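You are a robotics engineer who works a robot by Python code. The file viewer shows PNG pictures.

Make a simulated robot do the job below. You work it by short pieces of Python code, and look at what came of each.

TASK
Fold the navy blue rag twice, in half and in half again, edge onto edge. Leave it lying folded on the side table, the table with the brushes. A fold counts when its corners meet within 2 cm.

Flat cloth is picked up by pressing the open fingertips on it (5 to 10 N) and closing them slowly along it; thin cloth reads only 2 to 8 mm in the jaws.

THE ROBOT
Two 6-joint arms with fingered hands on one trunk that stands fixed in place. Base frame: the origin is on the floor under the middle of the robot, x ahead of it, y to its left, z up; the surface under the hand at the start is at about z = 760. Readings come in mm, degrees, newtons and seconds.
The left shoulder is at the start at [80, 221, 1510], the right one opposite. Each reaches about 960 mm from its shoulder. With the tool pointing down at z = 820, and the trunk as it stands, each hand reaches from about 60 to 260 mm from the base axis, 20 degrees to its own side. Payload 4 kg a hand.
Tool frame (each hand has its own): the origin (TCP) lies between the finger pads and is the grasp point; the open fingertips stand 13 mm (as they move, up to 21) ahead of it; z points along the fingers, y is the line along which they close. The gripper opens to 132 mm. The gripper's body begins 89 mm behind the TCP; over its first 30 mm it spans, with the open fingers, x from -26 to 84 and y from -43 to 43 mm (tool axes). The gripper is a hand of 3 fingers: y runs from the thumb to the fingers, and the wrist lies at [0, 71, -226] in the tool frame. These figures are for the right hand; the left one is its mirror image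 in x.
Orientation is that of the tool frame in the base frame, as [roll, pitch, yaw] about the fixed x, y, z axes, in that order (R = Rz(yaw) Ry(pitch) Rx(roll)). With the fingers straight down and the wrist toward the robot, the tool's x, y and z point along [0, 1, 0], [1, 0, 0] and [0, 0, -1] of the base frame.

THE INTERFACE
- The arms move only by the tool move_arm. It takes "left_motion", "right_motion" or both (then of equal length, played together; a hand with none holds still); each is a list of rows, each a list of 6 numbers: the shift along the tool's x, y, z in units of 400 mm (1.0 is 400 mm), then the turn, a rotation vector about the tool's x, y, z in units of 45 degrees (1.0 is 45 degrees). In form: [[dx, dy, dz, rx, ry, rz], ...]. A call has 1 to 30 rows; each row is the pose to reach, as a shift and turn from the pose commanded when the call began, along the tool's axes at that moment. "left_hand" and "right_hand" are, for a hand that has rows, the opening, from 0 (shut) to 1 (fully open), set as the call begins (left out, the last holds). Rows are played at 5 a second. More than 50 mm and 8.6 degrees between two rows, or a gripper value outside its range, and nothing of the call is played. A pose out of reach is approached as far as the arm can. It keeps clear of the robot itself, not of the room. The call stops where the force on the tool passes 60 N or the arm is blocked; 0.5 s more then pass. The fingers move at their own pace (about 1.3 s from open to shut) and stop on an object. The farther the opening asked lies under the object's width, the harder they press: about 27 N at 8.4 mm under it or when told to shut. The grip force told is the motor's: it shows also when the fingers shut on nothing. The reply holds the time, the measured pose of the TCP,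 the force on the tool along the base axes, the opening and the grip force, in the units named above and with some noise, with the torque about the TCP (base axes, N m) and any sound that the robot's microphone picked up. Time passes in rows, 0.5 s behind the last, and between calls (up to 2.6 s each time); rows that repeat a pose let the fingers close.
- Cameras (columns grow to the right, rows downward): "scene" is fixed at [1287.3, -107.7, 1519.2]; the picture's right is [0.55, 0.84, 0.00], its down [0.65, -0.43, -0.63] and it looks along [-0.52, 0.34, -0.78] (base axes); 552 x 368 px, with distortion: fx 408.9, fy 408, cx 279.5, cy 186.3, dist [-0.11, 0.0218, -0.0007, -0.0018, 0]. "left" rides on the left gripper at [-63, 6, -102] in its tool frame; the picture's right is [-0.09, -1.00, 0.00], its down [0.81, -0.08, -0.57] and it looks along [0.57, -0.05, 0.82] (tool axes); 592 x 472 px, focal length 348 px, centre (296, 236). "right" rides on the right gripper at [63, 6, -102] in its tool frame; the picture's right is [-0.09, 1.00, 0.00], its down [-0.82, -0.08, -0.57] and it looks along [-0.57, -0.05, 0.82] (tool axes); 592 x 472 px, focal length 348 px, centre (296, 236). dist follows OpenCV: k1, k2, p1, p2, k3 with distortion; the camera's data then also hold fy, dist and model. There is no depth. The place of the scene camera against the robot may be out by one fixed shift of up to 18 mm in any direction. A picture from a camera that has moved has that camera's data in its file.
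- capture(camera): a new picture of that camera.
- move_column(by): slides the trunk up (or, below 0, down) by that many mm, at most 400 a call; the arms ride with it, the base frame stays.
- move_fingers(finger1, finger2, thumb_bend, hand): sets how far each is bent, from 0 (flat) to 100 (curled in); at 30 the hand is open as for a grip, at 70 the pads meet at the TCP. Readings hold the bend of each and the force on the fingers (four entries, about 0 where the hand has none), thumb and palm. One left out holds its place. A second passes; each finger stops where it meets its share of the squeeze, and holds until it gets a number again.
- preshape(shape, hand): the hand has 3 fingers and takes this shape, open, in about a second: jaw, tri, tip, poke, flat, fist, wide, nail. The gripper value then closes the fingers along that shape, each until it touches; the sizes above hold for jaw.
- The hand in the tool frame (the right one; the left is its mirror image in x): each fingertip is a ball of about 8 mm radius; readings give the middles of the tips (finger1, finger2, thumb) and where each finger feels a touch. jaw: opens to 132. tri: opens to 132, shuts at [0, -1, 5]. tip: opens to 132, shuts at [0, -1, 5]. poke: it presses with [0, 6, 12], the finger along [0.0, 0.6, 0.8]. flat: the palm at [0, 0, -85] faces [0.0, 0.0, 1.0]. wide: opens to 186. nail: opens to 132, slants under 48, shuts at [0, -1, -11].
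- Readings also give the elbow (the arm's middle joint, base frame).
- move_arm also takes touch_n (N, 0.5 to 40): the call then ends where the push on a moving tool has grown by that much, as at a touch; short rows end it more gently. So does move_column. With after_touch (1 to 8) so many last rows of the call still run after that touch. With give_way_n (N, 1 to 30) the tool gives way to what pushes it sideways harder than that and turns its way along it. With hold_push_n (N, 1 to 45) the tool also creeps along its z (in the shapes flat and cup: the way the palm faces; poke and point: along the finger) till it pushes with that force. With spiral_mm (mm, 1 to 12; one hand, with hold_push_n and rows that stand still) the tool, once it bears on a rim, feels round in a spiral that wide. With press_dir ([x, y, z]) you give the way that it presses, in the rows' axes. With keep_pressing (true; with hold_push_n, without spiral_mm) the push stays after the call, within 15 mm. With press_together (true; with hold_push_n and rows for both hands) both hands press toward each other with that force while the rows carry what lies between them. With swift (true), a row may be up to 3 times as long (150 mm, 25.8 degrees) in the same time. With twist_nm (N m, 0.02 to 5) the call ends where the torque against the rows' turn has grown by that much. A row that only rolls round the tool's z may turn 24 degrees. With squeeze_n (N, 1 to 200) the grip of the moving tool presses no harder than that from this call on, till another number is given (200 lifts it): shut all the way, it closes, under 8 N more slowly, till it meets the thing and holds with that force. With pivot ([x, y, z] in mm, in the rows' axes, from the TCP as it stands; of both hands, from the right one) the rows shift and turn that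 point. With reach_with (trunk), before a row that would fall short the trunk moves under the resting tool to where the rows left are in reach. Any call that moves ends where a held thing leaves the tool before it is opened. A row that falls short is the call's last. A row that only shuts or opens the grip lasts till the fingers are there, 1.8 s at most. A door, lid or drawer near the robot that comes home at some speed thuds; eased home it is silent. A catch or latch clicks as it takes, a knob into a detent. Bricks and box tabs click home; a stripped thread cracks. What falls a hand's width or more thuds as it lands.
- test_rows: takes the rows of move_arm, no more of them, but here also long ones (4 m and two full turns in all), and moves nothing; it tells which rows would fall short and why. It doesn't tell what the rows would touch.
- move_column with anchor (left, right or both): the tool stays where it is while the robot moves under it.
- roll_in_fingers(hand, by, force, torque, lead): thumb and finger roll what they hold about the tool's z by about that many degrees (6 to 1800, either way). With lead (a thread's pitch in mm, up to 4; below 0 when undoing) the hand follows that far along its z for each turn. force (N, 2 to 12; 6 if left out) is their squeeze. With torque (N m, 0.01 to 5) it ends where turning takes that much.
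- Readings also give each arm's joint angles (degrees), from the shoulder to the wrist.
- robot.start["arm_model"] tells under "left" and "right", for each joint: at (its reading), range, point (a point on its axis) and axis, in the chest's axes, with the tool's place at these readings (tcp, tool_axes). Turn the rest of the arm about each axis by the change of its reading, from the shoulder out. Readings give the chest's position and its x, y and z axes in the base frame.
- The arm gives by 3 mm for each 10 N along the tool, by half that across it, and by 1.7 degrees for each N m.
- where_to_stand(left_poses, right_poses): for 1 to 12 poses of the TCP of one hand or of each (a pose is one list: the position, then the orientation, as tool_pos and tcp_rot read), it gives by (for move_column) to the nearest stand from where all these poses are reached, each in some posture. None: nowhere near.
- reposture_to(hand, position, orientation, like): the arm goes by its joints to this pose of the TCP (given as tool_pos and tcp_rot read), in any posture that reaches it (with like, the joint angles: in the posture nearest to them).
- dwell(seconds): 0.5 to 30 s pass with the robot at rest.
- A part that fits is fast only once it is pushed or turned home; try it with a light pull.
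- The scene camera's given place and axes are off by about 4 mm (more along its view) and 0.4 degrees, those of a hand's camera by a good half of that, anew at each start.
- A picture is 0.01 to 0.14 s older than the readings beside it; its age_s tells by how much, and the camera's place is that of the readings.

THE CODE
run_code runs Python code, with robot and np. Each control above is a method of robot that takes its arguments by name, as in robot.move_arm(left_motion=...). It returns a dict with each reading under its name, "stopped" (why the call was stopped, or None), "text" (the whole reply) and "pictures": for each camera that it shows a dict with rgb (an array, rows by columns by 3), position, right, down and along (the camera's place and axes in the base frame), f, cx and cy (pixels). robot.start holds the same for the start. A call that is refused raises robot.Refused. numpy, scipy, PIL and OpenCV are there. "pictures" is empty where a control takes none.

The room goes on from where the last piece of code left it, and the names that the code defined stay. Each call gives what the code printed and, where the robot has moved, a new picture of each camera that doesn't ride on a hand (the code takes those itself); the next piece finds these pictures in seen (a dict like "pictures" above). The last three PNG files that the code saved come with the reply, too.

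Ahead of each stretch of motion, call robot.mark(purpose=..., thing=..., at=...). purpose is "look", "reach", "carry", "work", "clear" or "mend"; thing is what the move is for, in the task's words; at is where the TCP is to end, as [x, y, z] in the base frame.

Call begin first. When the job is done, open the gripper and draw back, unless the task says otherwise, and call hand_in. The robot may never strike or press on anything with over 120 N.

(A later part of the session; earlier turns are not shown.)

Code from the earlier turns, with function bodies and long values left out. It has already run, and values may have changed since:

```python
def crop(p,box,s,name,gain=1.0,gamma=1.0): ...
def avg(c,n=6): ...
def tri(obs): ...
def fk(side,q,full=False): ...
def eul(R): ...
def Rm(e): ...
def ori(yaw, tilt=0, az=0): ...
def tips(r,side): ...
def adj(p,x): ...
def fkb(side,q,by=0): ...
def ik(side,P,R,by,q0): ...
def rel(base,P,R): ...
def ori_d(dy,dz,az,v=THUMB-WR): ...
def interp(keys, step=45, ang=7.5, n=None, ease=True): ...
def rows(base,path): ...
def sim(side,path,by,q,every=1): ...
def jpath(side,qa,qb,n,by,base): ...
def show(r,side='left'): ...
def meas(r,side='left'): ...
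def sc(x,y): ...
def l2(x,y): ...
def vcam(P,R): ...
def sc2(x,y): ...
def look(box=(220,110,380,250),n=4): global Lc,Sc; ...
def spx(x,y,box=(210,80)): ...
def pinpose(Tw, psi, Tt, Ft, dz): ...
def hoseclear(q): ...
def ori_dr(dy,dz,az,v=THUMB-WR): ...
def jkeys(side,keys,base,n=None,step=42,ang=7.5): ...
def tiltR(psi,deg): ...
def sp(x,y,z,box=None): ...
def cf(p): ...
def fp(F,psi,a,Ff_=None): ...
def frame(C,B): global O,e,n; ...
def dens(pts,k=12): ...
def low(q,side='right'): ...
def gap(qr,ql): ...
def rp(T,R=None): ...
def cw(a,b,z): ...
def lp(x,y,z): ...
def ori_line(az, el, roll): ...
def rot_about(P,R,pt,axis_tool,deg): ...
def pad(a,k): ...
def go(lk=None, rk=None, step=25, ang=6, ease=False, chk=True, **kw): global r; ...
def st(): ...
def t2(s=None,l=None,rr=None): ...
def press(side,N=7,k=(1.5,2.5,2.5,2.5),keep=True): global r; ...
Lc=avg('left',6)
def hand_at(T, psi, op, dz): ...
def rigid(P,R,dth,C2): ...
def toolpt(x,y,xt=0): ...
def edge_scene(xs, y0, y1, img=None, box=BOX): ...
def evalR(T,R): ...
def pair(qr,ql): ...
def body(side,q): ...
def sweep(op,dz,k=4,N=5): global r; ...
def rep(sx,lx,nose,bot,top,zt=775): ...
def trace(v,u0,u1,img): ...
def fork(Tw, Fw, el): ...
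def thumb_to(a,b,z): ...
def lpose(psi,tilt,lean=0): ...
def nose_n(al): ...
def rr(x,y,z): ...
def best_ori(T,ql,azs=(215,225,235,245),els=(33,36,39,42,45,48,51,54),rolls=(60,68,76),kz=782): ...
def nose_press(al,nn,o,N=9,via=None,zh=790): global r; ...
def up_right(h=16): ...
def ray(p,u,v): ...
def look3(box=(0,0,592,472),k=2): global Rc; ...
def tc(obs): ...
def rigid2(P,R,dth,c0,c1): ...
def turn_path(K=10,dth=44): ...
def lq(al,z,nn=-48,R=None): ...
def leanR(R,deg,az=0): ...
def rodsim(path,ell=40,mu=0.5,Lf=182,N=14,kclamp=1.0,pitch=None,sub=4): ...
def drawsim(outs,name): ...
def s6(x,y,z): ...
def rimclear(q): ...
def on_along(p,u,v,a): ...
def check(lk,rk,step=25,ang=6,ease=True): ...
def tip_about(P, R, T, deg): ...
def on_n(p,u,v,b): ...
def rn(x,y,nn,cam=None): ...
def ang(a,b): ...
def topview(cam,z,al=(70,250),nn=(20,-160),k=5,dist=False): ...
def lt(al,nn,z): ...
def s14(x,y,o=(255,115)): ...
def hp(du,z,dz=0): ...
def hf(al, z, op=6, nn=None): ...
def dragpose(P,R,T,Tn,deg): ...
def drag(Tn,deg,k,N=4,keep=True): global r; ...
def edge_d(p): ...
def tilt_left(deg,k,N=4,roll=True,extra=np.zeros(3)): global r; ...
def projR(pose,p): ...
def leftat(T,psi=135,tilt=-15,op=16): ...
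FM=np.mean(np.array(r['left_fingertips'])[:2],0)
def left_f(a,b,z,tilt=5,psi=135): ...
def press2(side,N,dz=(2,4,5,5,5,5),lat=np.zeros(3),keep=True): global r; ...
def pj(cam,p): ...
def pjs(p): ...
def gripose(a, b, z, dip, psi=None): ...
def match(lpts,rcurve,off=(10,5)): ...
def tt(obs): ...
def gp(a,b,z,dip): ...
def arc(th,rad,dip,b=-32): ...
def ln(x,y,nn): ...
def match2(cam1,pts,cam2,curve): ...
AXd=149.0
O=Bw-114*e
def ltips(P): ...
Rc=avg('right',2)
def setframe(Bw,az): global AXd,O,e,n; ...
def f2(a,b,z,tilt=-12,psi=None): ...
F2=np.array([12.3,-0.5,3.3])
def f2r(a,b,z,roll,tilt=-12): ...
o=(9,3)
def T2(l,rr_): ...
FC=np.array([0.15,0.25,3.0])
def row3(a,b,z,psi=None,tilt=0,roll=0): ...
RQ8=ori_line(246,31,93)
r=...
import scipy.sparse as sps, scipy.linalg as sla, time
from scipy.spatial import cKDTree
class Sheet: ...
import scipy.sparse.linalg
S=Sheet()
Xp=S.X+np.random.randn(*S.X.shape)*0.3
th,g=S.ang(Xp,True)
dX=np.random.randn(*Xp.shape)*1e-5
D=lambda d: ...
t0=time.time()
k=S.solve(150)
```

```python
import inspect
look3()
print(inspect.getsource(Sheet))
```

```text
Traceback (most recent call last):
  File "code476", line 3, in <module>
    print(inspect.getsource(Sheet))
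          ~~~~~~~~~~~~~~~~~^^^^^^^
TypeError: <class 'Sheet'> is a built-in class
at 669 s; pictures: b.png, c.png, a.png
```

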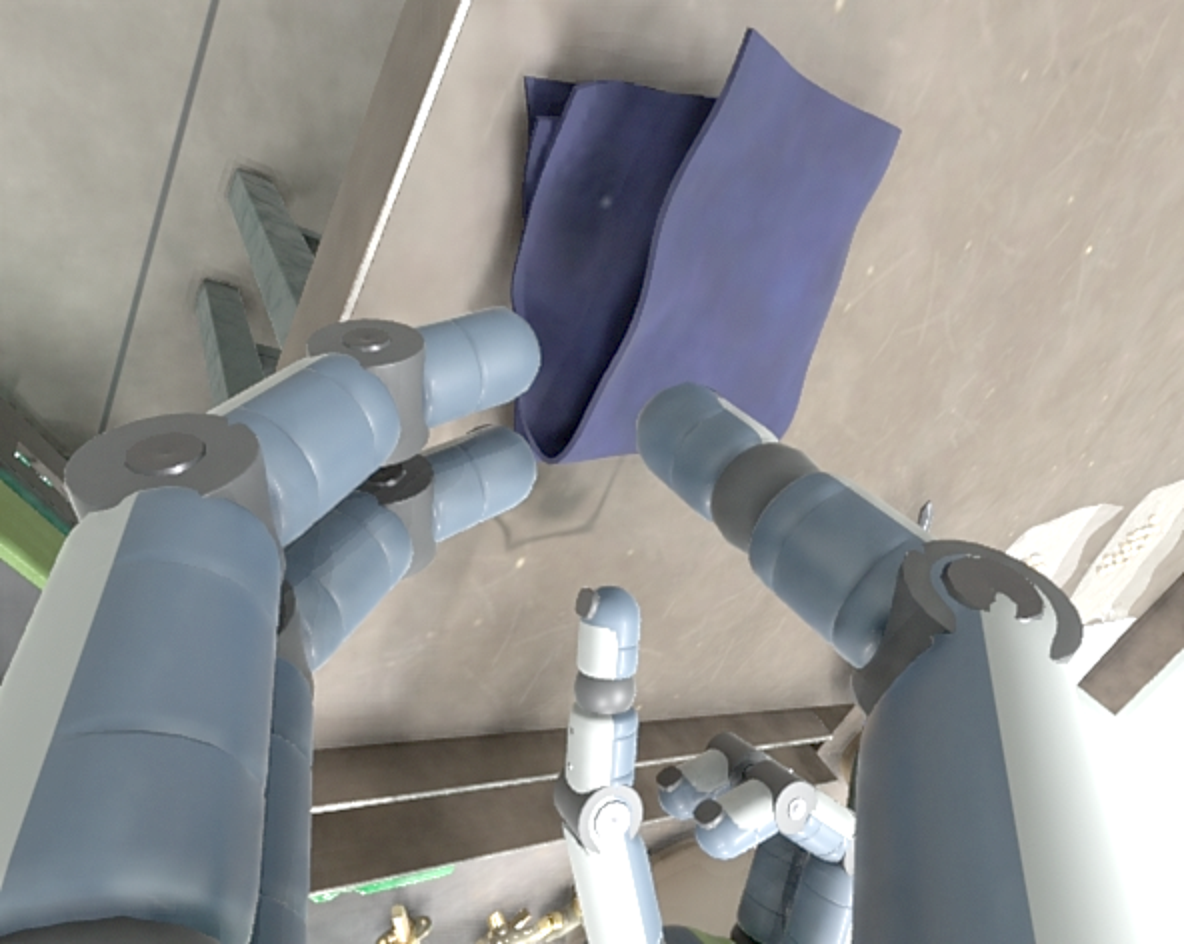

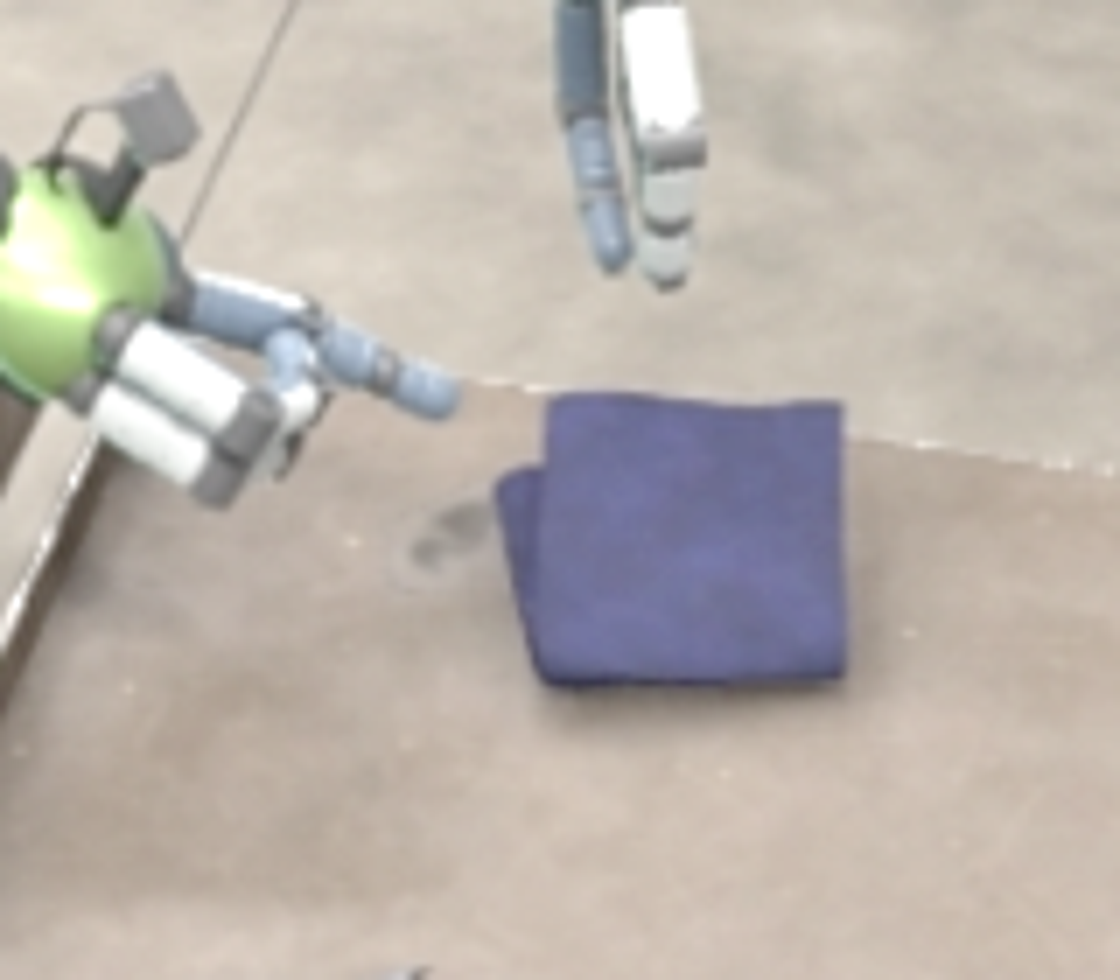

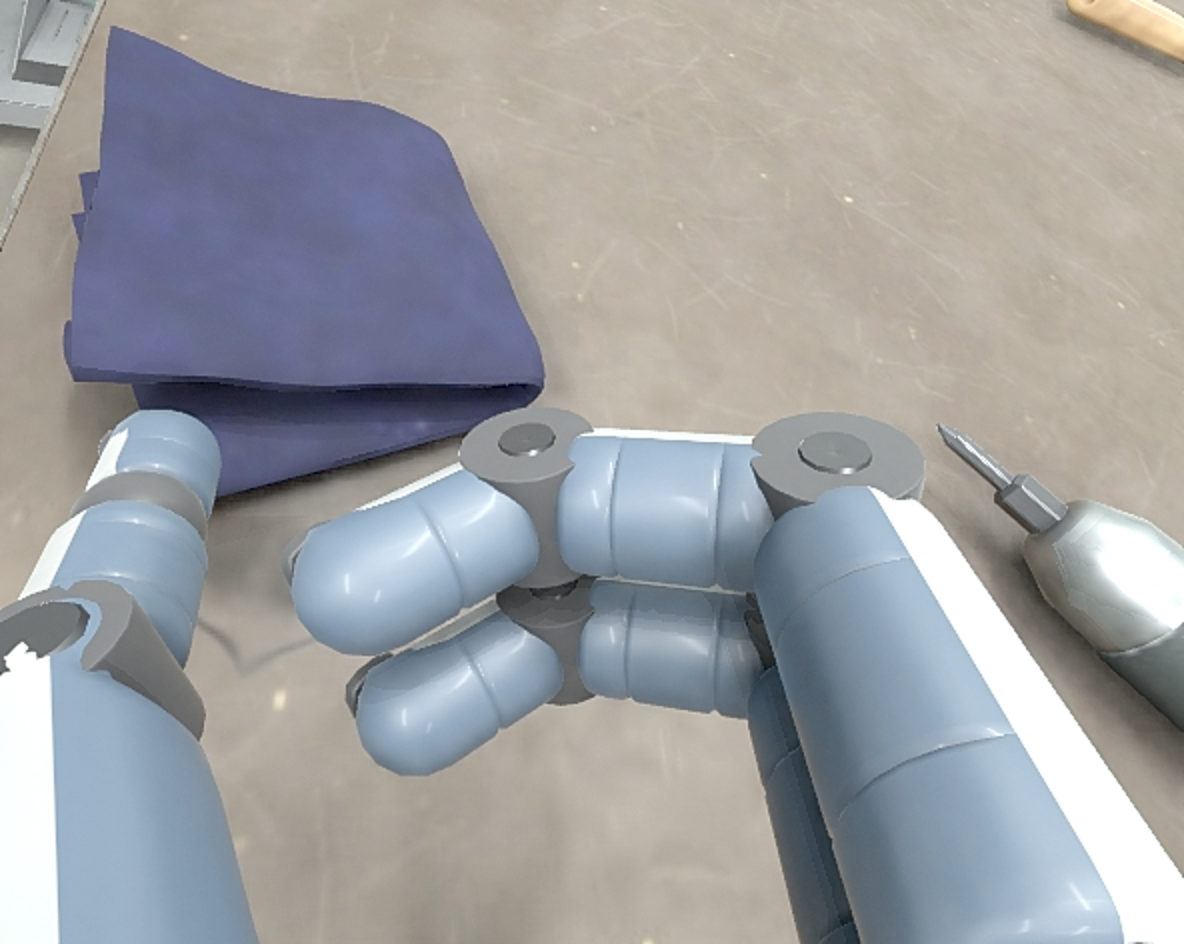

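```python
import os,time
print(os.cpu_count(), len(os.sched_getaffinity(0)))
import shutil; print(shutil.which('gcc'),shutil.which('cc'),shutil.which('g++'))
try:
    import numba; print('numba')
except Exception as e: print(e)
def trial(outer,inner,hb=None,hf=None,it=400,**kw):
    S=Sheet(**kw); S.fold(); S.rest(outer,inner,hb or D({8:100}),hf or D({8:100})); n=S.solve(it); return S,n
t0=time.time()
o1=lambda l,p: 100 if (l==8 and p<2) or (l==9 and p>2) else 0
S,n=trial(o1,D({8:100}),h=2.0); print(n,S.rep(),time.time()-t0)
S,n=trial(D({8:100}),D({8:100}),h=2.0); print(n,S.rep(),time.time()-t0)
```

```text
2 2
None None None
No module named 'numba'
88 {'A': [3, -2, 763], 'D': [1, -6, 765], 'C': [-20, 7, 773], 'NL': [1, -107, 763], 'NR': [-10, -94, 804], 'tipo': [-119, -1, 780], 'top': 780, 'hb': 771} 1.7914552688598633
45 {'A': [6, -3, 763], 'D': [5, -3, 765], 'C': [-3, 1, 770], 'NL': [1, -107, 762], 'NR': [-1, -103, 792], 'tipo': [-113, 0, 765], 'top': 777, 'hb': 771} 2.6942718029022217
at 669 s; pictures: none, as the robot has not moved
```

```python
def settle(S,it=300):
    for _ in range(4):
        X0=S.X.copy(); S.solve(it//4,tol=0.003)
        if np.abs(S.X-X0).max()<0.15: break
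    return S
def trial(outer,inner,hb=None,hf=None,it=300,**kw):
    S=Sheet(**kw); S.fold(); S.rest(outer,inner,hb or D({8:100}),hf or D({8:100})); settle(S,it); return S
t0=time.time()
for Lgb in (45,55):
  for G in (6000,60000):
    for curl in (0,-20):
        o1=lambda l,p: 100 if (l==8 and p<2) or (l==9 and p>2) else (curl if l==13 else 0)
        S=trial(o1,D({8:100}),h=2.0,Lgb=Lgb,G=G); print(Lgb,G,curl,S.rep(),round(time.time()-t0))
```

```text
45 6000 0 {'A': [3, -2, 763], 'D': [1, -6, 765], 'C': [-20, 7, 773], 'NL': [1, -107, 763], 'NR': [-10, -94, 804], 'tipo': [-119, -1, 780], 'top': 780, 'hb': 771} 2
45 6000 -20 {'A': [3, -2, 763], 'D': [2, -6, 765], 'C': [-21, 8, 777], 'NL': [1, -107, 764], 'NR': [-11, -94, 806], 'tipo': [-119, -1, 780], 'top': 781, 'hb': 771} 5
45 60000 0 {'A': [6, -5, 763], 'D': [4, -11, 766], 'C': [-20, 10, 783], 'NL': [0, -107, 763], 'NR': [-12, -92, 814], 'tipo': [-119, 0, 780], 'top': 780, 'hb': 775} 7
45 60000 -20 {'A': [6, -5, 763], 'D': [4, -11, 766], 'C': [-21, 11, 784], 'NL': [0, -107, 763], 'NR': [-13, -91, 815], 'tipo': [-119, 0, 780], 'top': 780, 'hb': 775} 10
55 6000 0 {'A': [-1, 0, 782], 'D': [-214, 2, 809], 'C': [-220, 3, 784], 'NL': [0, -105, 773], 'NR': [-221, -102, 796], 'tipo': [-149, 1, 778], 'top': 778, 'hb': 785} 14
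55 6000 -20 {'A': [-2, 0, 782], 'D': [-214, 2, 808], 'C': [-219, 3, 780], 'NL': [0, -105, 774], 'NR': [-221, -101, 794], 'tipo': [-148, 1, 779], 'top': 779, 'hb': 785} 18
55 60000 0 {'A': [-2, -1, 788], 'D': [-203, 2, 831], 'C': [-215, 5, 802], 'NL': [0, -105, 773], 'NR': [-216, -100, 812], 'tipo': [-147, 1, 781], 'top': 781, 'hb': 788} 22
55 60000 -20 {'A': [-2, -1, 788], 'D': [-203, 1, 831], 'C': [-214, 5, 801], 'NL': [0, -105, 774], 'NR': [-216, -100, 811], 'tipo': [-146, 1, 781], 'top': 781, 'hb': 788} 26
at 669 s; pictures: none, as the robot has not moved
```

```python
t0=time.time()
def trial(outer,inner,hb=None,hf=None,it=300,kc=1e5,**kw):
    S=Sheet(**kw); S.kc=kc; S.fold(R=12); S.rest(outer,inner,hb or D({8:100}),hf or D({8:100})); settle(S,it); return S
for Lgb in (38,45):
  for nm,o1 in (('9',lambda l,p: 100 if (l==8 and p<2) or (l==9 and p>2) else (-20 if l==13 else 0)),('8',D({8:100})),('89',D({8:100,9:65}))):
        S=trial(o1,D({8:100}),h=6.5,Lgb=Lgb,G=6000,kc=1e4); print(Lgb,nm,S.rep(),round(time.time()-t0))
```

```text
38 9 {'A': [11, -9, 770], 'D': [7, -20, 787], 'C': [-32, 11, 796], 'NL': [1, -107, 763], 'NR': [-37, -83, 846], 'tipo': [-127, -1, 772], 'top': 782, 'hb': 780} 3
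38 8 {'A': [17, -14, 770], 'D': [15, -18, 781], 'C': [-8, 1, 787], 'NL': [2, -107, 763], 'NR': [-17, -94, 833], 'tipo': [-114, 1, 763], 'top': 784, 'hb': 783} 5
38 89 {'A': [14, -11, 770], 'D': [13, -16, 781], 'C': [-15, 6, 787], 'NL': [2, -107, 763], 'NR': [-21, -89, 834], 'tipo': [-114, 0, 763], 'top': 783, 'hb': 782} 6
45 9 {'A': [-3, 0, 773], 'D': [-221, 1, 775], 'C': [-222, 2, 763], 'NL': [0, -105, 773], 'NR': [-226, -103, 772], 'tipo': [-152, 0, 775], 'top': 775, 'hb': 782} 11
45 8 {'A': [-2, -1, 770], 'D': [-220, 1, 770], 'C': [-222, 2, 763], 'NL': [0, -105, 772], 'NR': [-224, -103, 772], 'tipo': [-152, 1, 771], 'top': 772, 'hb': 781} 15
45 89 {'A': [14, -10, 771], 'D': [12, -12, 789], 'C': [-18, 9, 800], 'NL': [2, -107, 763], 'NR': [-23, -89, 840], 'tipo': [-114, 1, 777], 'top': 784, 'hb': 782} 17
at 669 s; pictures: none, as the robot has not moved
```

```python
from PIL import Image, ImageOps
def stack(cam,n=8):
    ims=[robot.capture(camera=cam)['pictures'][cam] for _ in range(n)]
    out=dict(ims[-1]); out['rgb']=np.mean([i['rgb'].astype(float) for i in ims],0); return out
Ls=stack('left'); Rs=stack('right')
def enh(P,box,k,fn,lo=10,hi=150):
    a=P['rgb'][box[1]:box[3],box[0]:box[2]]; a=np.clip((a-lo)/(hi-lo),0,1)**0.8*255
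    Image.fromarray(a.astype('uint8')).resize(((box[2]-box[0])*k,(box[3]-box[1])*k),Image.BICUBIC).save(fn)
enh(Ls,(240,5,460,245),5,'b.png'); enh(Rs,(20,5,290,260),4,'a.png',30,170)
print(cf(Ls['position']),cf(Rs['position']))
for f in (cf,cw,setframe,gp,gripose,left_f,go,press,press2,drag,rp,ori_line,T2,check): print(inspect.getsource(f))
```

```text
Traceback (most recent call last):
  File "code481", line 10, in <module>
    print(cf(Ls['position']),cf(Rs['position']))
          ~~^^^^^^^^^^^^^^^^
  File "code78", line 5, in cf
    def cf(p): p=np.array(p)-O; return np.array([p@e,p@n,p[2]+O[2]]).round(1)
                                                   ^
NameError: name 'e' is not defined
at 669 s; pictures: b.png, a.png
```

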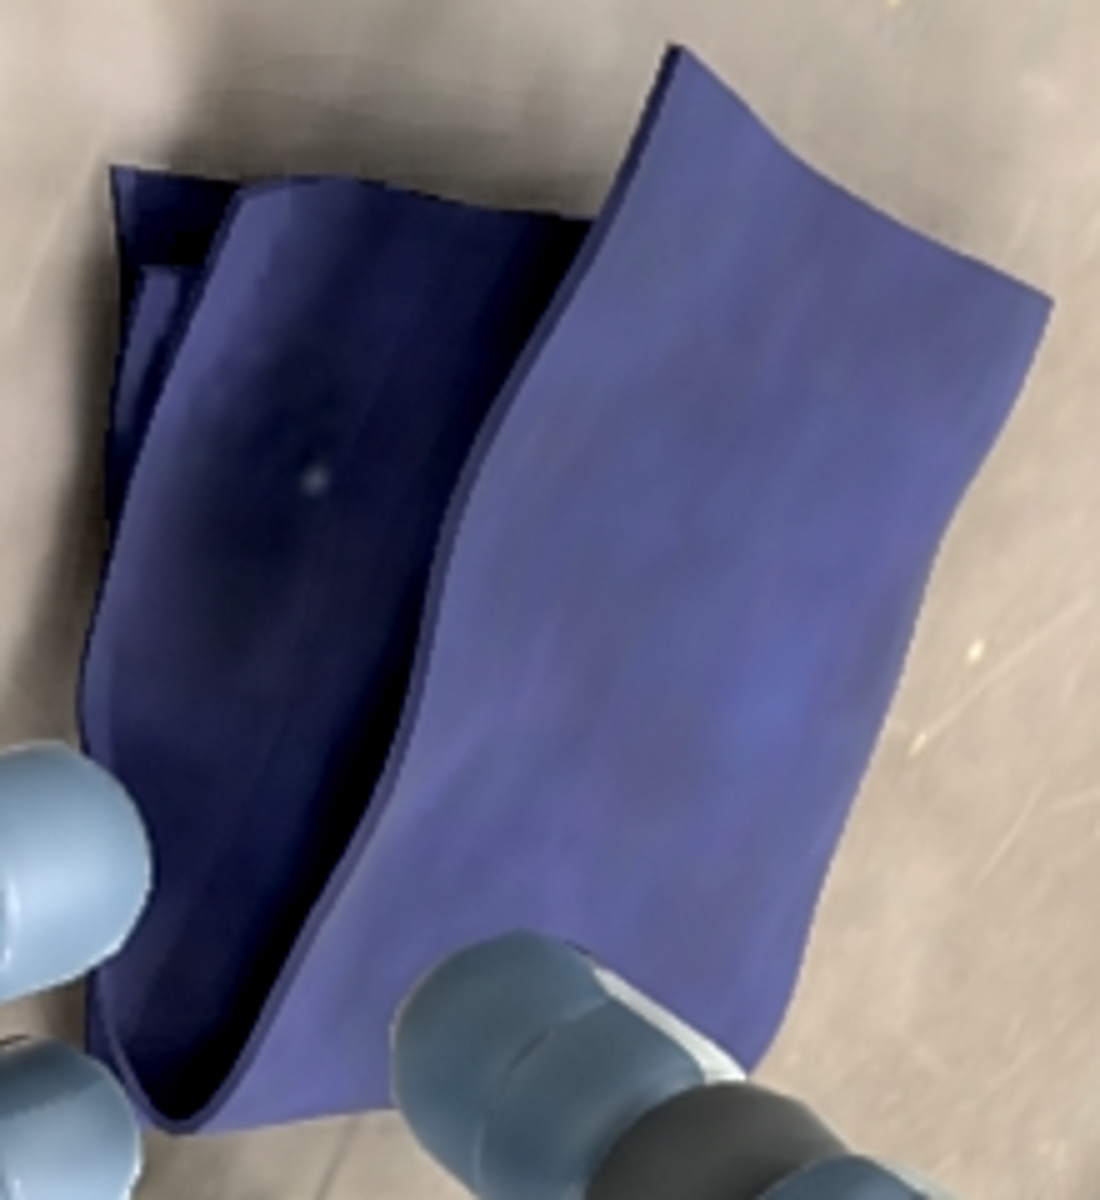

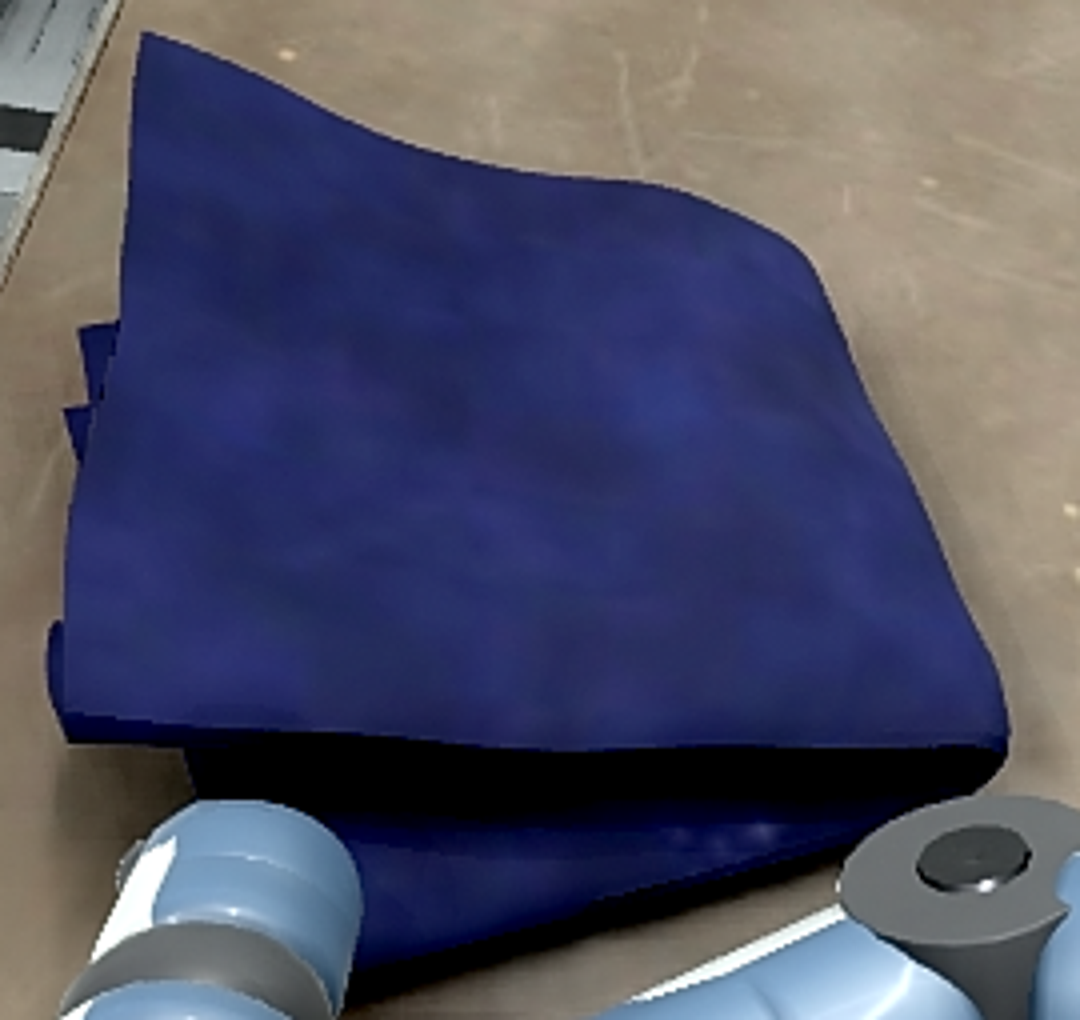

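```python
print(O,AXd)
e=np.array([np.cos(np.radians(AXd)),np.sin(np.radians(AXd)),0]); n=np.array([np.cos(np.radians(AXd-90)),np.sin(np.radians(AXd-90)),0])
print(cf(Ls['position']),cf(Rs['position']))
```

```text
[777.10719081 351.7942864    0.        ] 160.0
[185.1  26.7 939.7] [  91.7 -202.5  948.3]
at 669 s; pictures: none, as the robot has not moved
```

```python
print(o)
# traced curves (native px)
def Lp(pts): return np.array([[240+x/5-0.5,5+y/5-0.5] for x,y in pts])
def Rp(pts): return np.array([[20+x/4-0.5+o[0],5+y/4-0.5+o[1]] for x,y in pts])
OBS=dict(
 Cend=[('L',Lp([(677,46),(640,130),(600,222),(555,300),(510,385),(470,470),(445,545),(428,630),(410,710),(380,800),(335,885),(290,975),(250,1055),(215,1110),(180,1128)])),('R',Rp([(143,35),(133,120),(127,230),(118,330),(98,410),(78,490),(66,600),(64,700),(68,740)]))],
 Cfree=[('L',Lp([(677,46),(730,95),(790,152),(860,200),(940,245),(1000,277),(1052,302)])),('R',Rp([(143,35),(220,62),(300,100),(380,135),(460,160),(550,175),(640,182),(710,198),(770,228),(805,255)]))],
 Dend=[('L',Lp([(238,195),(200,275),(165,370),(130,470),(108,570),(88,660),(84,740),(100,1000),(125,1075),(150,1112),(180,1128)]))],
 Dfree=[('L',Lp([(238,195),(290,180),(350,178),(420,193),(490,210),(590,218)]))],
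 hemf=[('R',Rp([(68,740),(200,738),(400,742),(600,748),(800,748),(1000,748)]))],
 hemb=[('R',Rp([(360,980),(500,945),(650,903),(800,858)]))])
print(T2(Lp([(677,46)])[0],Rp([(143,35)])[0]-o))
print(T2(Lp([(113,168)])[0],Rp([(80,328)])[0]-o))
print(T2(Lp([(238,195)])[0],Rp([(80,328)])[0]-o))
print(T2(Lp([(140,268)])[0],Rp([(64,409)])[0]-o))
print(T2(Lp([(180,1128)])[0],Rp([(68,740)])[0]-o))
```

```text
(9, 3)
([121.6, 22.7, 804.3], [30.9, 30.9])
([135.6, 17.1, 791.9], [33.7, 33.7])
([133.5, 16.6, 791.5], [31.7, 31.7])
([136.6, 13.9, 788.3], [31.8, 31.8])
([141.6, -15.8, 787.6], [30.3, 30.3])
at 669 s; pictures: none, as the robot has not moved
```

```python
def Lp(pts): return np.array([[2*(240+x/5),2*(5+y/5)] for x,y in pts])
def Rp(pts): return np.array([[2*(20+x/4)+o[0],2*(5+y/4)+o[1]] for x,y in pts])
OBS=dict(
 Cend=[('L',Lp([(677,46),(640,130),(600,222),(555,300),(510,385),(470,470),(445,545),(428,630),(410,710),(380,800),(335,885),(290,975),(250,1055),(215,1110),(180,1128)])),('R',Rp([(143,35),(133,120),(127,230),(118,330),(98,410),(78,490),(66,600),(64,700),(68,740)]))],
 Cfree=[('L',Lp([(677,46),(730,95),(790,152),(860,200),(940,245),(1000,277),(1052,302)])),('R',Rp([(143,35),(220,62),(300,100),(380,135),(460,160),(550,175),(640,182),(710,198),(770,228),(805,255)]))],
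 Dend=[('L',Lp([(238,195),(200,275),(165,370),(130,470),(108,570),(88,660),(84,740),(100,1000),(125,1075),(150,1112),(180,1128)]))],
 Dfree=[('L',Lp([(238,195),(290,180),(350,178),(420,193),(490,210),(590,218)]))],
 hemf=[('R',Rp([(68,740),(200,738),(400,742),(600,748),(800,748),(1000,748)]))],
 hemb=[('R',Rp([(360,980),(500,945),(650,903),(800,858)]))])
for nm,l_,r_ in (('C',(677,46),(143,35)),('B',(113,168),(80,328)),('D',(238,195),(80,328)),('A',(140,268),(64,409)),('NR',(180,1128),(68,740))):
    print(nm,T2(Lp([l_])[0],Rp([r_])[0]-o))
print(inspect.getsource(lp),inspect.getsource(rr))
print('B on table',lp(*Lp([(113,168)])[0],762), 'B in right', pj(Rc,cw(109,6.4,763.5))-o)
```

```text
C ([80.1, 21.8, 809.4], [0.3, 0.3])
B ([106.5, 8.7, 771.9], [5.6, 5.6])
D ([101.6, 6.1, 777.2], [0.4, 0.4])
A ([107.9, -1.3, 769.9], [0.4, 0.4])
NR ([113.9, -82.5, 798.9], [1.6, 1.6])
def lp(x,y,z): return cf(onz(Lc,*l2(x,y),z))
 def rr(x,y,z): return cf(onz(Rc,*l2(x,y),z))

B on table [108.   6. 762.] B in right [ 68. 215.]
at 669 s; pictures: none, as the robot has not moved
```

```python
CAM={'L':Lc,'R':Rc}
def toW(X): return O+X[:,[0]]*e+X[:,[1]]*n+np.c_[0*X[:,0],0*X[:,0],X[:,2]+760.5]
def camf(c):
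    M=np.array([e,n,[0,0,1.]]); p=M@(np.array(c['position'])-O); p[2]-=760.5
    return p,M@np.array(c['right']),M@np.array(c['down']),M@np.array(c['along']),c['f'],c['cx'],c['cy']
def pjf(c,X):
    p,a_,b_,w,f,cx,cy=camf(c); d=X-p; return (np.c_[cx+f*(d@a_)/(d@w),cy+f*(d@b_)/(d@w)]+.5)*2
def rayf(c,px):
    p,a_,b_,w,f,cx,cy=camf(c); d=w+a_*(px[0]/2-.5-cx)/f+b_*(px[1]/2-.5-cy)/f; return p,d/np.linalg.norm(d)
def curvepins(S,vs,cam,pts,kk):
    out_=[]; q=pjf(cam,S.X[vs])
    for v_,x in zip(vs,q):
        a_,b_=pts[:-1],pts[1:]; t=((x-a_)*(b_-a_)).sum(1)/((b_-a_)**2).sum(1); tc=np.clip(t,0,1); d=np.linalg.norm(a_+tc[:,None]*(b_-a_)-x,axis=1); i=d.argmin()
        if (i==0 and t[i]<-0.3) or (i==len(a_)-1 and t[i]>1.3): continue
        p,d1=rayf(cam,a_[i]); _,d2=rayf(cam,b_[i]); ax=np.cross(d1,d2); ax/=np.linalg.norm(ax); out_.append((v_,ax,ax@p,kk,False))
    return out_
def raypins(v_,cam,px,kk):
    p,d=rayf(cam,px); a_=np.cross(d,[0,1,0.]); a_/=np.linalg.norm(a_); b_=np.cross(d,a_); return [(v_,a_,a_@p,kk,False),(v_,b_,b_@p,kk,False)]
def obspins(S,kk):
    I=S.idx; V=dict(Cend=[I(16,j) for j in range(1,8)],Cfree=[I(i,0) for i in range(10,16)],Dend=[I(16,j) for j in range(9,16)],Dfree=[I(i,16) for i in range(11,16)],hemf=[I(i,8) for i in range(9,16)],hemb=[I(i,8) for i in range(1,7)])
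    P=[]
    for nm,vs in V.items():
        for c,pts in OBS[nm]: P+=curvepins(S,vs,CAM[c],pts,kk)
    for v_,l_,r_ in ((I(16,0),(677,46),(143,35)),(I(16,16),(238,195),(80,328)),(I(16,8),(180,1128),(68,740)),(I(0,0),(113,168),None),(I(0,16),(140,268),None)):
        P+=raypins(v_,Lc,Lp([l_])[0],kk)
        if r_: P+=raypins(v_,Rc,Rp([r_])[0],kk)
    return P
o1=lambda l,p: 100 if (l==8 and p<2) or (l==9 and p>2) else 0
S=trial(o1,D({8:100}),h=2.5,Lgb=45,G=6000,kc=3e4)
for kk in (30,100,300,1000,3000,10000,10000):
    S.pins=obspins(S,kk); S.solve(30,plastic=False)
print(S.rep()); print('res',np.round([S.X[v_]@ax-val for v_,ax,val,_,_ in S.pins],1))
Xr=S.X.copy(); G3=Xr.reshape(17,17,3)
np.set_printoptions(linewidth=220,suppress=True)
for nm,sl in (('outer free',G3[:,0]),('inner free',G3[:,16]),('hem',G3[:,8]),('flap end',G3[16]),('base end',G3[0])): print(nm); print(sl.T.round().astype(int))
print('top z'); print(G3[8:,:9,2].T.round().astype(int)); print('D z'); print(G3[8:,:7:-1,2].T.round().astype(int))
```

```text
{'A': [3, -5, 774], 'D': [-4, 3, 777], 'C': [-25, 17, 810], 'NL': [0, -107, 761], 'NR': [-1, -87, 800], 'tipo': [-119, 0, 784], 'top': 793, 'hb': 772}
res [ 0.   0.5  0.6 -0.5 -0.5 -0.2 -0.9 -0.1 -0.2 -0.2 -0.2  0.6  1.5  1.6
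 -1.  -0.8 -0.7 -0.6 -0.9 -0.  -0.4  0.1  0.4  0.3 -0.2  0.3 -0.9 -0.6
 -0.1 -0.1 -0.2 -0.2 -0.2  0.   0.1  0.1  0.3 -0.   0.2  0.2  0.5  1.2
  0.4  0.7  0.3  0.2 -0.5 -0.2  2.   0.9  0.5  0.1 -1.3  1.  -1.   0.4
  0.5 -1.4 -2.6 -0.7  1.   0.3 -0.6]
outer free
[[107  93  79  64  50  36  22   8  -4 -11   2  15  28  42  55  68  81]
 [  5   3   2   1   0  -2  -3  -4  -5  -6  -3   1   5   9  13  16  20]
 [  1   1   1   1   1   1   1   4  12  24  29  33  34  36  40  45  50]]
inner free
[[111  98  84  70  55  41  27  13   0  10  24  37  49  62  76  90 102]
 [  0   0   0  -1  -1  -2  -2  -3  -4  -2   0   1   2   4   6   7   7]
 [ 14   9   5   4   4   4   5   7  12  22  25  20  13   7   6  10  17]]
hem
[[ 117  103   89   75   61   46   32   19    7   19   33   46   60   74   87  100  114]
 [-102 -103 -104 -105 -107 -108 -109 -110 -111 -108 -105 -101  -97  -93  -89  -85  -81]
 [   1    3    3    3    3    4    4    8   17   24   27   27   29   31   34   37   40]]
flap end
[[ 81  85  89  93  96 100 104 109 114 115 115 113 112 110 108 105 102]
 [ 20   7  -6 -18 -31 -44 -57 -70 -81 -77 -68 -56 -44 -31 -18  -5   7]
 [ 50  48  46  46  47  47  46  44  40  27  17  11   8   8  10  13  17]]
base end
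[[ 107  108  109  110  111  112  114  115  117  117  117  116  115  115  114  112  111]
 [   5   -8  -22  -35  -48  -62  -75  -88 -102  -91  -78  -65  -52  -39  -25  -12    0]
 [   1    1    1    1    1    1    1    1    1    9   12    9    6    5    6    9   14]]
top z
[[12 24 29 33 34 36 40 45 50]
 [12 25 28 31 33 35 39 44 48]
 [12 26 28 31 32 35 38 42 46]
 [13 27 28 30 32 35 38 42 46]
 [13 27 28 30 32 35 38 42 47]
 [13 27 28 30 32 35 38 42 47]
 [14 26 28 30 32 34 37 41 46]
 [15 25 27 29 31 33 36 40 44]
 [17 24 27 27 29 31 34 37 40]]
D z
[[12 22 25 20 13  7  6 10 17]
 [13 22 24 20 13  7  7  8 13]
 [13 22 24 19 13  8  6  7 10]
 [14 22 23 18 12  8  6  6  8]
 [14 22 22 17 11  8  7  7  8]
 [14 22 21 16 11  9  9  9 11]
 [14 22 20 15 12 13 13 15 17]
 [15 22 21 17 19 20 22 24 27]
 [17 24 27 27 29 31 34 37 40]]
at 669 s; pictures: none, as the robot has not moved
```

```python
import copy
Sr=S; prev_r=S.prev.copy()
def build(p,X0=None,prev=None,extra=None):
    S=copy.copy(Sr); S.X=(Xr if X0 is None else X0).copy(); S.prev=(prev_r if prev is None else prev).copy()
    S.kb=Sr.kb*(p['L']/45)**3; S.ke=np.where(S.dg,2*np.exp(p['lG']),3e5)
    def outer(l,q):
        w=np.clip((q-1)/2,0,1)
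        return {8:(1-w)*100+w*p['o8'],9:w*p['o9'],10:w*p['o10'],7:w*p.get('o7',0),12:p['c12'],13:p['c13'],14:p['c14'],15:p.get('c15',0)}.get(l,0)
    inner=lambda l,q:{7:p.get('i7',0),8:p['i8'],9:p['i9'],13:p['d13'],14:p['d14'],15:p['d15']}.get(l,0)
    hb=lambda l,q:{8:p['hb'],7:p.get('hb7',0),9:p.get('hb9',0)}.get(l,0)
    hf=lambda l,q:{8:p['hf'],7:p.get('hf7',0)*(q>p.get('q7',2)),9:p.get('hf9',0)*(q>p.get('q9',2))}.get(l,0)
    S.rest(outer,inner,hb,hf)
    if extra: extra(S)
    I=S.idx; S.pins=[(I(0,0),np.array([1.,0,0]),Xr[I(0,0),0],1e4,False),(I(0,0),np.array([0,1.,0]),Xr[I(0,0),1],1e4,False),(I(6,0),np.array([0,1.,0]),Xr[I(6,0),1],1e4,False)]
    return S
def settle(S,it=240,tol=0.05):
    for _ in range(it//15):
        X0=S.X.copy(); S.solve(15,tol=0.002,plastic=False)
        if np.abs(S.X-X0).max()<tol: break
    return S
P0=dict(L=47,lG=np.log(6000),hf=100,hb=100,o8=0,o9=90,o10=0,i8=100,i9=0,c12=-5,c13=-15,c14=-15,d13=0,d14=-15,d15=-15)
t0=time.time(); S=settle(build(P0)); print(S.rep(),time.time()-t0)
for ch in (dict(L=50),dict(c13=-25,c14=-25),dict(hf=85),dict(lG=np.log(30000)),dict(o9=70)):
    S2=settle(build({**P0,**ch},S.X,S.prev)); print(ch,S2.rep(),round(time.time()-t0))
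```

```text
{'A': [5, -3, 764], 'D': [3, -7, 770], 'C': [-24, 10, 792], 'NL': [1, -107, 764], 'NR': [-14, -94, 816], 'tipo': [-120, -1, 781], 'top': 784, 'hb': 774} 1.7502424716949463
{'L': 50} {'A': [4, -4, 764], 'D': [-156, 5, 864], 'C': [-192, 7, 832], 'NL': [1, -106, 767], 'NR': [-185, -96, 850], 'tipo': [-138, 2, 787], 'top': 787, 'hb': 778} 5
{'c13': -25, 'c14': -25} {'A': [5, -3, 764], 'D': [3, -6, 771], 'C': [-27, 11, 796], 'NL': [1, -107, 764], 'NR': [-15, -93, 817], 'tipo': [-120, -1, 781], 'top': 784, 'hb': 775} 6
{'hf': 85} {'A': [5, -3, 764], 'D': [4, 0, 773], 'C': [-29, 19, 799], 'NL': [1, -107, 764], 'NR': [-11, -83, 824], 'tipo': [-122, 0, 780], 'top': 784, 'hb': 775} 7
{'lG': np.float64(10.308952660644293)} {'A': [7, -7, 764], 'D': [4, -15, 774], 'C': [-27, 10, 804], 'NL': [0, -107, 762], 'NR': [-22, -94, 829], 'tipo': [-121, -1, 780], 'top': 785, 'hb': 778} 7
{'o9': 70} {'A': [6, -4, 764], 'D': [4, -7, 771], 'C': [-22, 9, 798], 'NL': [1, -107, 763], 'NR': [-12, -96, 816], 'tipo': [-118, -1, 784], 'top': 788, 'hb': 775} 8
at 669 s; pictures: none, as the robot has not moved
```

```python
I=Sr.idx
Sr.X=Xr.copy(); OP=obspins(Sr,1.)
OV=np.array([p_[0] for p_ in OP]); OA=np.array([p_[1] for p_ in OP]); OB=np.array([p_[2] for p_ in OP])
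def resid(X):
    # best planar rigid fit, then residuals
    f=lambda q:((np.c_[(X[OV,:2]-[50,-50])@np.array([[np.cos(q[2]),np.sin(q[2])],[-np.sin(q[2]),np.cos(q[2])]])+[50,-50]+q[:2],X[OV,2]])*OA).sum(1)-OB
    return scipy.optimize.least_squares(f,[0,0,0],x_scale=[1,1,0.01]).fun
import scipy.optimize
PR=dict(L=(46,5),lG=(np.log(3000),2.),hf=(100,15),hb=(100,10),o8=(20,30),o9=(80,25),o10=(0,20),i8=(100,15),i9=(0,25),c12=(-5,12),c13=(-15,15),c14=(-15,15),d13=(0,15),d14=(-15,15),d15=(-15,15))
def fit(P,S,n_it,tmax=100):
    t0=time.time(); ks=list(PR); sd=np.array([PR[k][1] for k in ks]); mu=np.array([PR[k][0] for k in ks])
    cost=lambda P,S:(resid(S.X)**2).sum()/4+(((np.array([P[k] for k in ks])-mu)/sd)**2).sum()
    for it in range(n_it):
        r0=resid(S.X); J=[]
        for k,s_ in zip(ks,sd):
            S2=settle(build({**P,k:P[k]-0.2*s_},S.X,S.prev),45,0.02); J.append((resid(S2.X)-r0)/-0.2)
        J=np.array(J).T/2; z=(np.array([P[k] for k in ks])-mu)/sd; c0=cost(P,S)
        for lam_ in (3,15,80):
            dz=-np.linalg.solve(J.T@J+(1+lam_)*np.eye(len(ks)),J.T@r0/2+z); Pn={**P,**{k:P[k]+d*s_ for k,d,s_ in zip(ks,dz,sd)}}
            Sn=settle(build(Pn,S.X,S.prev),120,0.02)
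            if cost(Pn,Sn)<c0: P,S=Pn,Sn; break
        print(it,round(cost(P,S),1),{k:round(float(P[k]),1) for k in ks},S.rep(),round(time.time()-t0))
        if time.time()-t0>tmax: break
    return P,S
P1={**P0,'lG':np.log(2000)}; S1=settle(build(P1))
P1,S1=fit(P1,S1,6,60)
```

```text
0 548.4 {'L': 51.3, 'lG': 7.1, 'hf': 92.8, 'hb': 106.1, 'o8': -13.9, 'o9': 50.1, 'o10': -7.5, 'i8': 89.7, 'i9': 1.1, 'c12': -11.1, 'c13': -14.2, 'c14': -5.3, 'd13': -0.4, 'd14': -18.3, 'd15': -11.0} {'A': [8, -2, 764], 'D': [6, -1, 774], 'C': [-23, 8, 822], 'NL': [3, -106, 764], 'NR': [-5, -96, 814], 'tipo': [-115, -1, 788], 'top': 801, 'hb': 773} 8
1 178.9 {'L': 46.9, 'lG': 7.6, 'hf': 74.0, 'hb': 117.7, 'o8': -13.0, 'o9': 66.6, 'o10': -14.8, 'i8': 87.5, 'i9': 4.0, 'c12': -6.8, 'c13': -6.7, 'c14': 11.7, 'd13': -6.0, 'd14': -22.1, 'd15': -14.6} {'A': [5, -1, 764], 'D': [5, 1, 773], 'C': [-20, 12, 807], 'NL': [2, -107, 763], 'NR': [-2, -92, 808], 'tipo': [-116, -1, 787], 'top': 796, 'hb': 770} 15
2 158.1 {'L': 48.1, 'lG': 7.4, 'hf': 70.5, 'hb': 119.6, 'o8': 6.5, 'o9': 67.7, 'o10': -20.3, 'i8': 92.0, 'i9': -22.6, 'c12': -6.0, 'c13': -7.3, 'c14': 21.0, 'd13': -6.9, 'd14': -24.0, 'd15': -12.9} {'A': [5, -1, 764], 'D': [5, 3, 773], 'C': [-18, 12, 807], 'NL': [2, -107, 764], 'NR': [0, -92, 806], 'tipo': [-114, -1, 788], 'top': 795, 'hb': 770} 23
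3 148.1 {'L': 47.9, 'lG': 7.6, 'hf': 72.5, 'hb': 121.0, 'o8': 8.6, 'o9': 66.3, 'o10': -21.7, 'i8': 90.4, 'i9': -24.3, 'c12': -5.9, 'c13': -7.3, 'c14': 24.1, 'd13': -4.5, 'd14': -23.7, 'd15': -12.7} {'A': [5, -1, 764], 'D': [5, 2, 772], 'C': [-17, 12, 806], 'NL': [2, -107, 763], 'NR': [1, -92, 806], 'tipo': [-113, -1, 789], 'top': 795, 'hb': 770} 31
4 148.1 {'L': 47.9, 'lG': 7.6, 'hf': 72.5, 'hb': 121.0, 'o8': 8.6, 'o9': 66.3, 'o10': -21.7, 'i8': 90.4, 'i9': -24.3, 'c12': -5.9, 'c13': -7.3, 'c14': 24.1, 'd13': -4.5, 'd14': -23.7, 'd15': -12.7} {'A': [5, -1, 764], 'D': [5, 2, 772], 'C': [-17, 12, 806], 'NL': [2, -107, 763], 'NR': [1, -92, 806], 'tipo': [-113, -1, 789], 'top': 795, 'hb': 770} 40
5 148.1 {'L': 47.9, 'lG': 7.6, 'hf': 72.5, 'hb': 121.0, 'o8': 8.6, 'o9': 66.3, 'o10': -21.7, 'i8': 90.4, 'i9': -24.3, 'c12': -5.9, 'c13': -7.3, 'c14': 24.1, 'd13': -4.5, 'd14': -23.7, 'd15': -12.7} {'A': [5, -1, 764], 'D': [5, 2, 772], 'C': [-17, 12, 806], 'NL': [2, -107, 763], 'NR': [1, -92, 806], 'tipo': [-113, -1, 789], 'top': 795, 'hb': 770} 49
at 669 s; pictures: none, as the robot has not moved
```

```python
t0=time.time()
P2={**P1,'o10':0,'i9':0,'c12':-3,'c13':-8,'c14':0,'o8':0,'o9':70,'i8':85,'hf':75,'L':47}
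S2=settle(build(P2,S1.X,S1.prev)); print('base',S2.rep())
def tryp(nm,ch,P=None,S0=None):
    S_=settle(build({**(P or P2),**ch},(S0 or S2).X,(S0 or S2).prev),300); d=S_.rep(); print(nm,{k:d[k] for k in ('A','D','C','NR','tipo','top')},round(time.time()-t0)); return S_
for nm,ch in (('hem110',dict(hf=110)),('o9=105',dict(o9=105)),('i8=110',dict(i8=110)),('all tight',dict(hf=110,o9=105,i8=110)),('plough',dict(o8=100,o9=60)),('plough+hem',dict(o8=100,o9=60,hf=110)),('plough+all',dict(o8=105,o9=60,hf=110,i8=110)),('o8 only+all',dict(o8=105,o9=0,hf=110,i8=110)),('curl down',dict(c13=20,c14=20)),('hf7',dict(hf7=60)),('hf9',dict(hf9=60)),('sym',dict(o7=60,o8=100,o9=60,hf=110,i8=110)),('all double',dict(o8=105,o9=60,hf=110,i8=110,i7=60))):
    tryp(nm,ch)
```

```text
base {'A': [4, -1, 764], 'D': [3, 3, 772], 'C': [-19, 12, 797], 'NL': [2, -107, 763], 'NR': [-3, -91, 806], 'tipo': [-117, -1, 786], 'top': 791, 'hb': 769}
hem110 {'A': [4, -1, 764], 'D': [-1, 1, 769], 'C': [-17, 7, 783], 'NR': [-5, -99, 796], 'tipo': [-116, -1, 785], 'top': 789} 2
o9=105 {'A': [4, -1, 764], 'D': [1, 3, 772], 'C': [-24, 14, 789], 'NR': [-6, -88, 809], 'tipo': [-121, -1, 781], 'top': 783} 2
i8=110 {'A': [4, -1, 764], 'D': [3, 2, 774], 'C': [-23, 13, 801], 'NR': [-5, -90, 810], 'tipo': [-119, -1, 784], 'top': 791} 3
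all tight {'A': [3, -1, 764], 'D': [1, 2, 773], 'C': [-23, 10, 783], 'NR': [-8, -93, 805], 'tipo': [-121, -1, 780], 'top': 782} 3
plough {'A': [5, -1, 764], 'D': [2, 2, 773], 'C': [-10, 7, 785], 'NR': [-2, -96, 799], 'tipo': [-114, 0, 764], 'top': 779} 4
plough+hem {'A': [4, -1, 764], 'D': [0, 1, 772], 'C': [-9, 4, 779], 'NR': [-3, -102, 791], 'tipo': [-114, 0, 765], 'top': 780} 5
plough+all {'A': [5, -1, 764], 'D': [2, 2, 775], 'C': [-8, 4, 777], 'NR': [-3, -101, 793], 'tipo': [-114, 0, 763], 'top': 776} 5
o8 only+all {'A': [7, -1, 764], 'D': [4, 1, 774], 'C': [-2, 2, 777], 'NR': [1, -103, 790], 'tipo': [-113, 0, 767], 'top': 778} 6
curl down {'A': [4, -1, 764], 'D': [3, 2, 771], 'C': [-22, 13, 795], 'NR': [-2, -90, 806], 'tipo': [-118, -1, 786], 'top': 795} 7
hf7 {'A': [4, -1, 764], 'D': [3, 4, 772], 'C': [-13, 6, 785], 'NR': [-1, -93, 802], 'tipo': [-111, -1, 790], 'top': 791} 7
hf9 {'A': [5, -1, 764], 'D': [3, 3, 771], 'C': [-20, 16, 782], 'NR': [0, -87, 798], 'tipo': [-117, 0, 785], 'top': 790} 8
sym {'A': [7, -1, 764], 'D': [6, 0, 775], 'C': [0, 1, 775], 'NR': [2, -104, 789], 'tipo': [-109, 0, 772], 'top': 781} 9
all double {'A': [5, -1, 764], 'D': [8, 0, 775], 'C': [-7, 5, 776], 'NR': [0, -99, 798], 'tipo': [-113, 0, 766], 'top': 778} 10
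at 669 s; pictures: none, as the robot has not moved
```

```python
print(F2,FC,FM,r['left_fingertips'],r['left_gripper'] if 'left_gripper' in r else [k for k in r if 'left' in k])
print(T2(Lp([(1052,302)])[0],Rp([(805,255)])[0]-o),T2(Lp([(1052,302)])[0],Rp([(815,275)])[0]-o))
lk=[row3(60,-30,850,tilt=-8),row3(-20,-50,830,tilt=3),row3(-32,-58,805,tilt=5)]
rk=[rp(cw(98,-85,824),RQ8),rp(cw(97,-74,808),RQ8),rp(cw(97,-76,786),RQ8)]
_=check(lk,rk)
```

```text
[12.3 -0.5  3.3] [0.15 0.25 3.  ] [ 0.1  15.55  4.7 ] [[-11.9, 17.8, 6.7], [12.3, 17.1, 6.7], [-0.4, -16.9, 3.5]] ['left_tool_pos', 'left_tcp_rot', 'left_contact_force', 'left_moment', 'left_grip_width', 'left_finger_force', 'left_shape', 'left_bend', 'left_finger forces', 'left_fingertips', 'left_joint angles', 'left_elbow', "left joints allow a turn about the tool's z of", 'trunk travel left (down, up)']
([-10.2, -1.8, 778.4], [0.8, 0.8]) ([-12.6, -2.5, 775.3], [0.1, 0.1])
[126.0, -35.0, 853.0] [101.0, -120.0, 825.0] 0.0 0.0 (62, 'thumb') low 872 rim 77 hose 88 kn 846
[112.0, -32.0, 853.0] [100.0, -112.0, 825.0] 0.0 0.0 (53, 'thumb') low 875 rim 79 hose 95 kn 846
[93.0, -30.0, 853.0] [100.0, -102.0, 825.0] 0.0 0.0 (44, 'thumb') low 878 rim 82 hose 103 kn 846
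[74.0, -30.0, 853.0] [99.0, -93.0, 824.0] 0.0 0.0 (39, 'thumb') low 882 rim 85 hose 108 kn 845
[55.0, -30.0, 853.0] [98.0, -86.0, 824.0] 0.0 0.0 (39, 'thumb') low 884 rim 87 hose 113 kn 845
[33.0, -33.0, 851.0] [98.0, -79.0, 820.0] 0.0 0.0 (47, 'thumb') low 888 rim 87 hose 117 kn 840
[10.0, -38.0, 846.0] [97.0, -75.0, 811.0] 0.0 0.0 (60, 'fing') low 891 rim 84 hose 120 kn 832
[-10.0, -45.0, 839.0] [97.0, -74.0, 804.0] 0.0 0.0 (55, 'fing') low 892 rim 78 hose 123 kn 824
[-23.0, -51.0, 830.0] [97.0, -74.0, 796.0] 0.0 0.0 (53, 'fing') low 892 rim 72 hose 125 kn 816
[-30.0, -56.0, 816.0] [97.0, -75.0, 789.0] 0.0 0.0 (50, 'fing') low 890 rim 67 hose 126 kn 810
[-32.0, -58.0, 808.0] [97.0, -76.0, 786.0] 0.0 0.0 (49, 'fing') low 889 rim 64 hose 126 kn 806
at 669 s; pictures: none, as the robot has not moved
```

```python
robot.mark(purpose='mend',thing='navy blue rag',at=lk[-1][0].round().tolist())
go(lk,rk,ease=True,left_hand=0.0)
look3()
```

```text
rows 11 err 0.0 gap 39.0 hose 88.0 low 872.0
t 672.0 None L [[-30.8, -44.7, 805.2], [-30.8, -68.1, 805.1], [-32.6, -57.0, 807.1]] [-0.1, 1.1, 0.6] R thumb [96.4, -76.2, 785.0] [-0.3, 0.5, -0.2]
at 673 s; pictures: scene, b.png, c.png, a.png
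```

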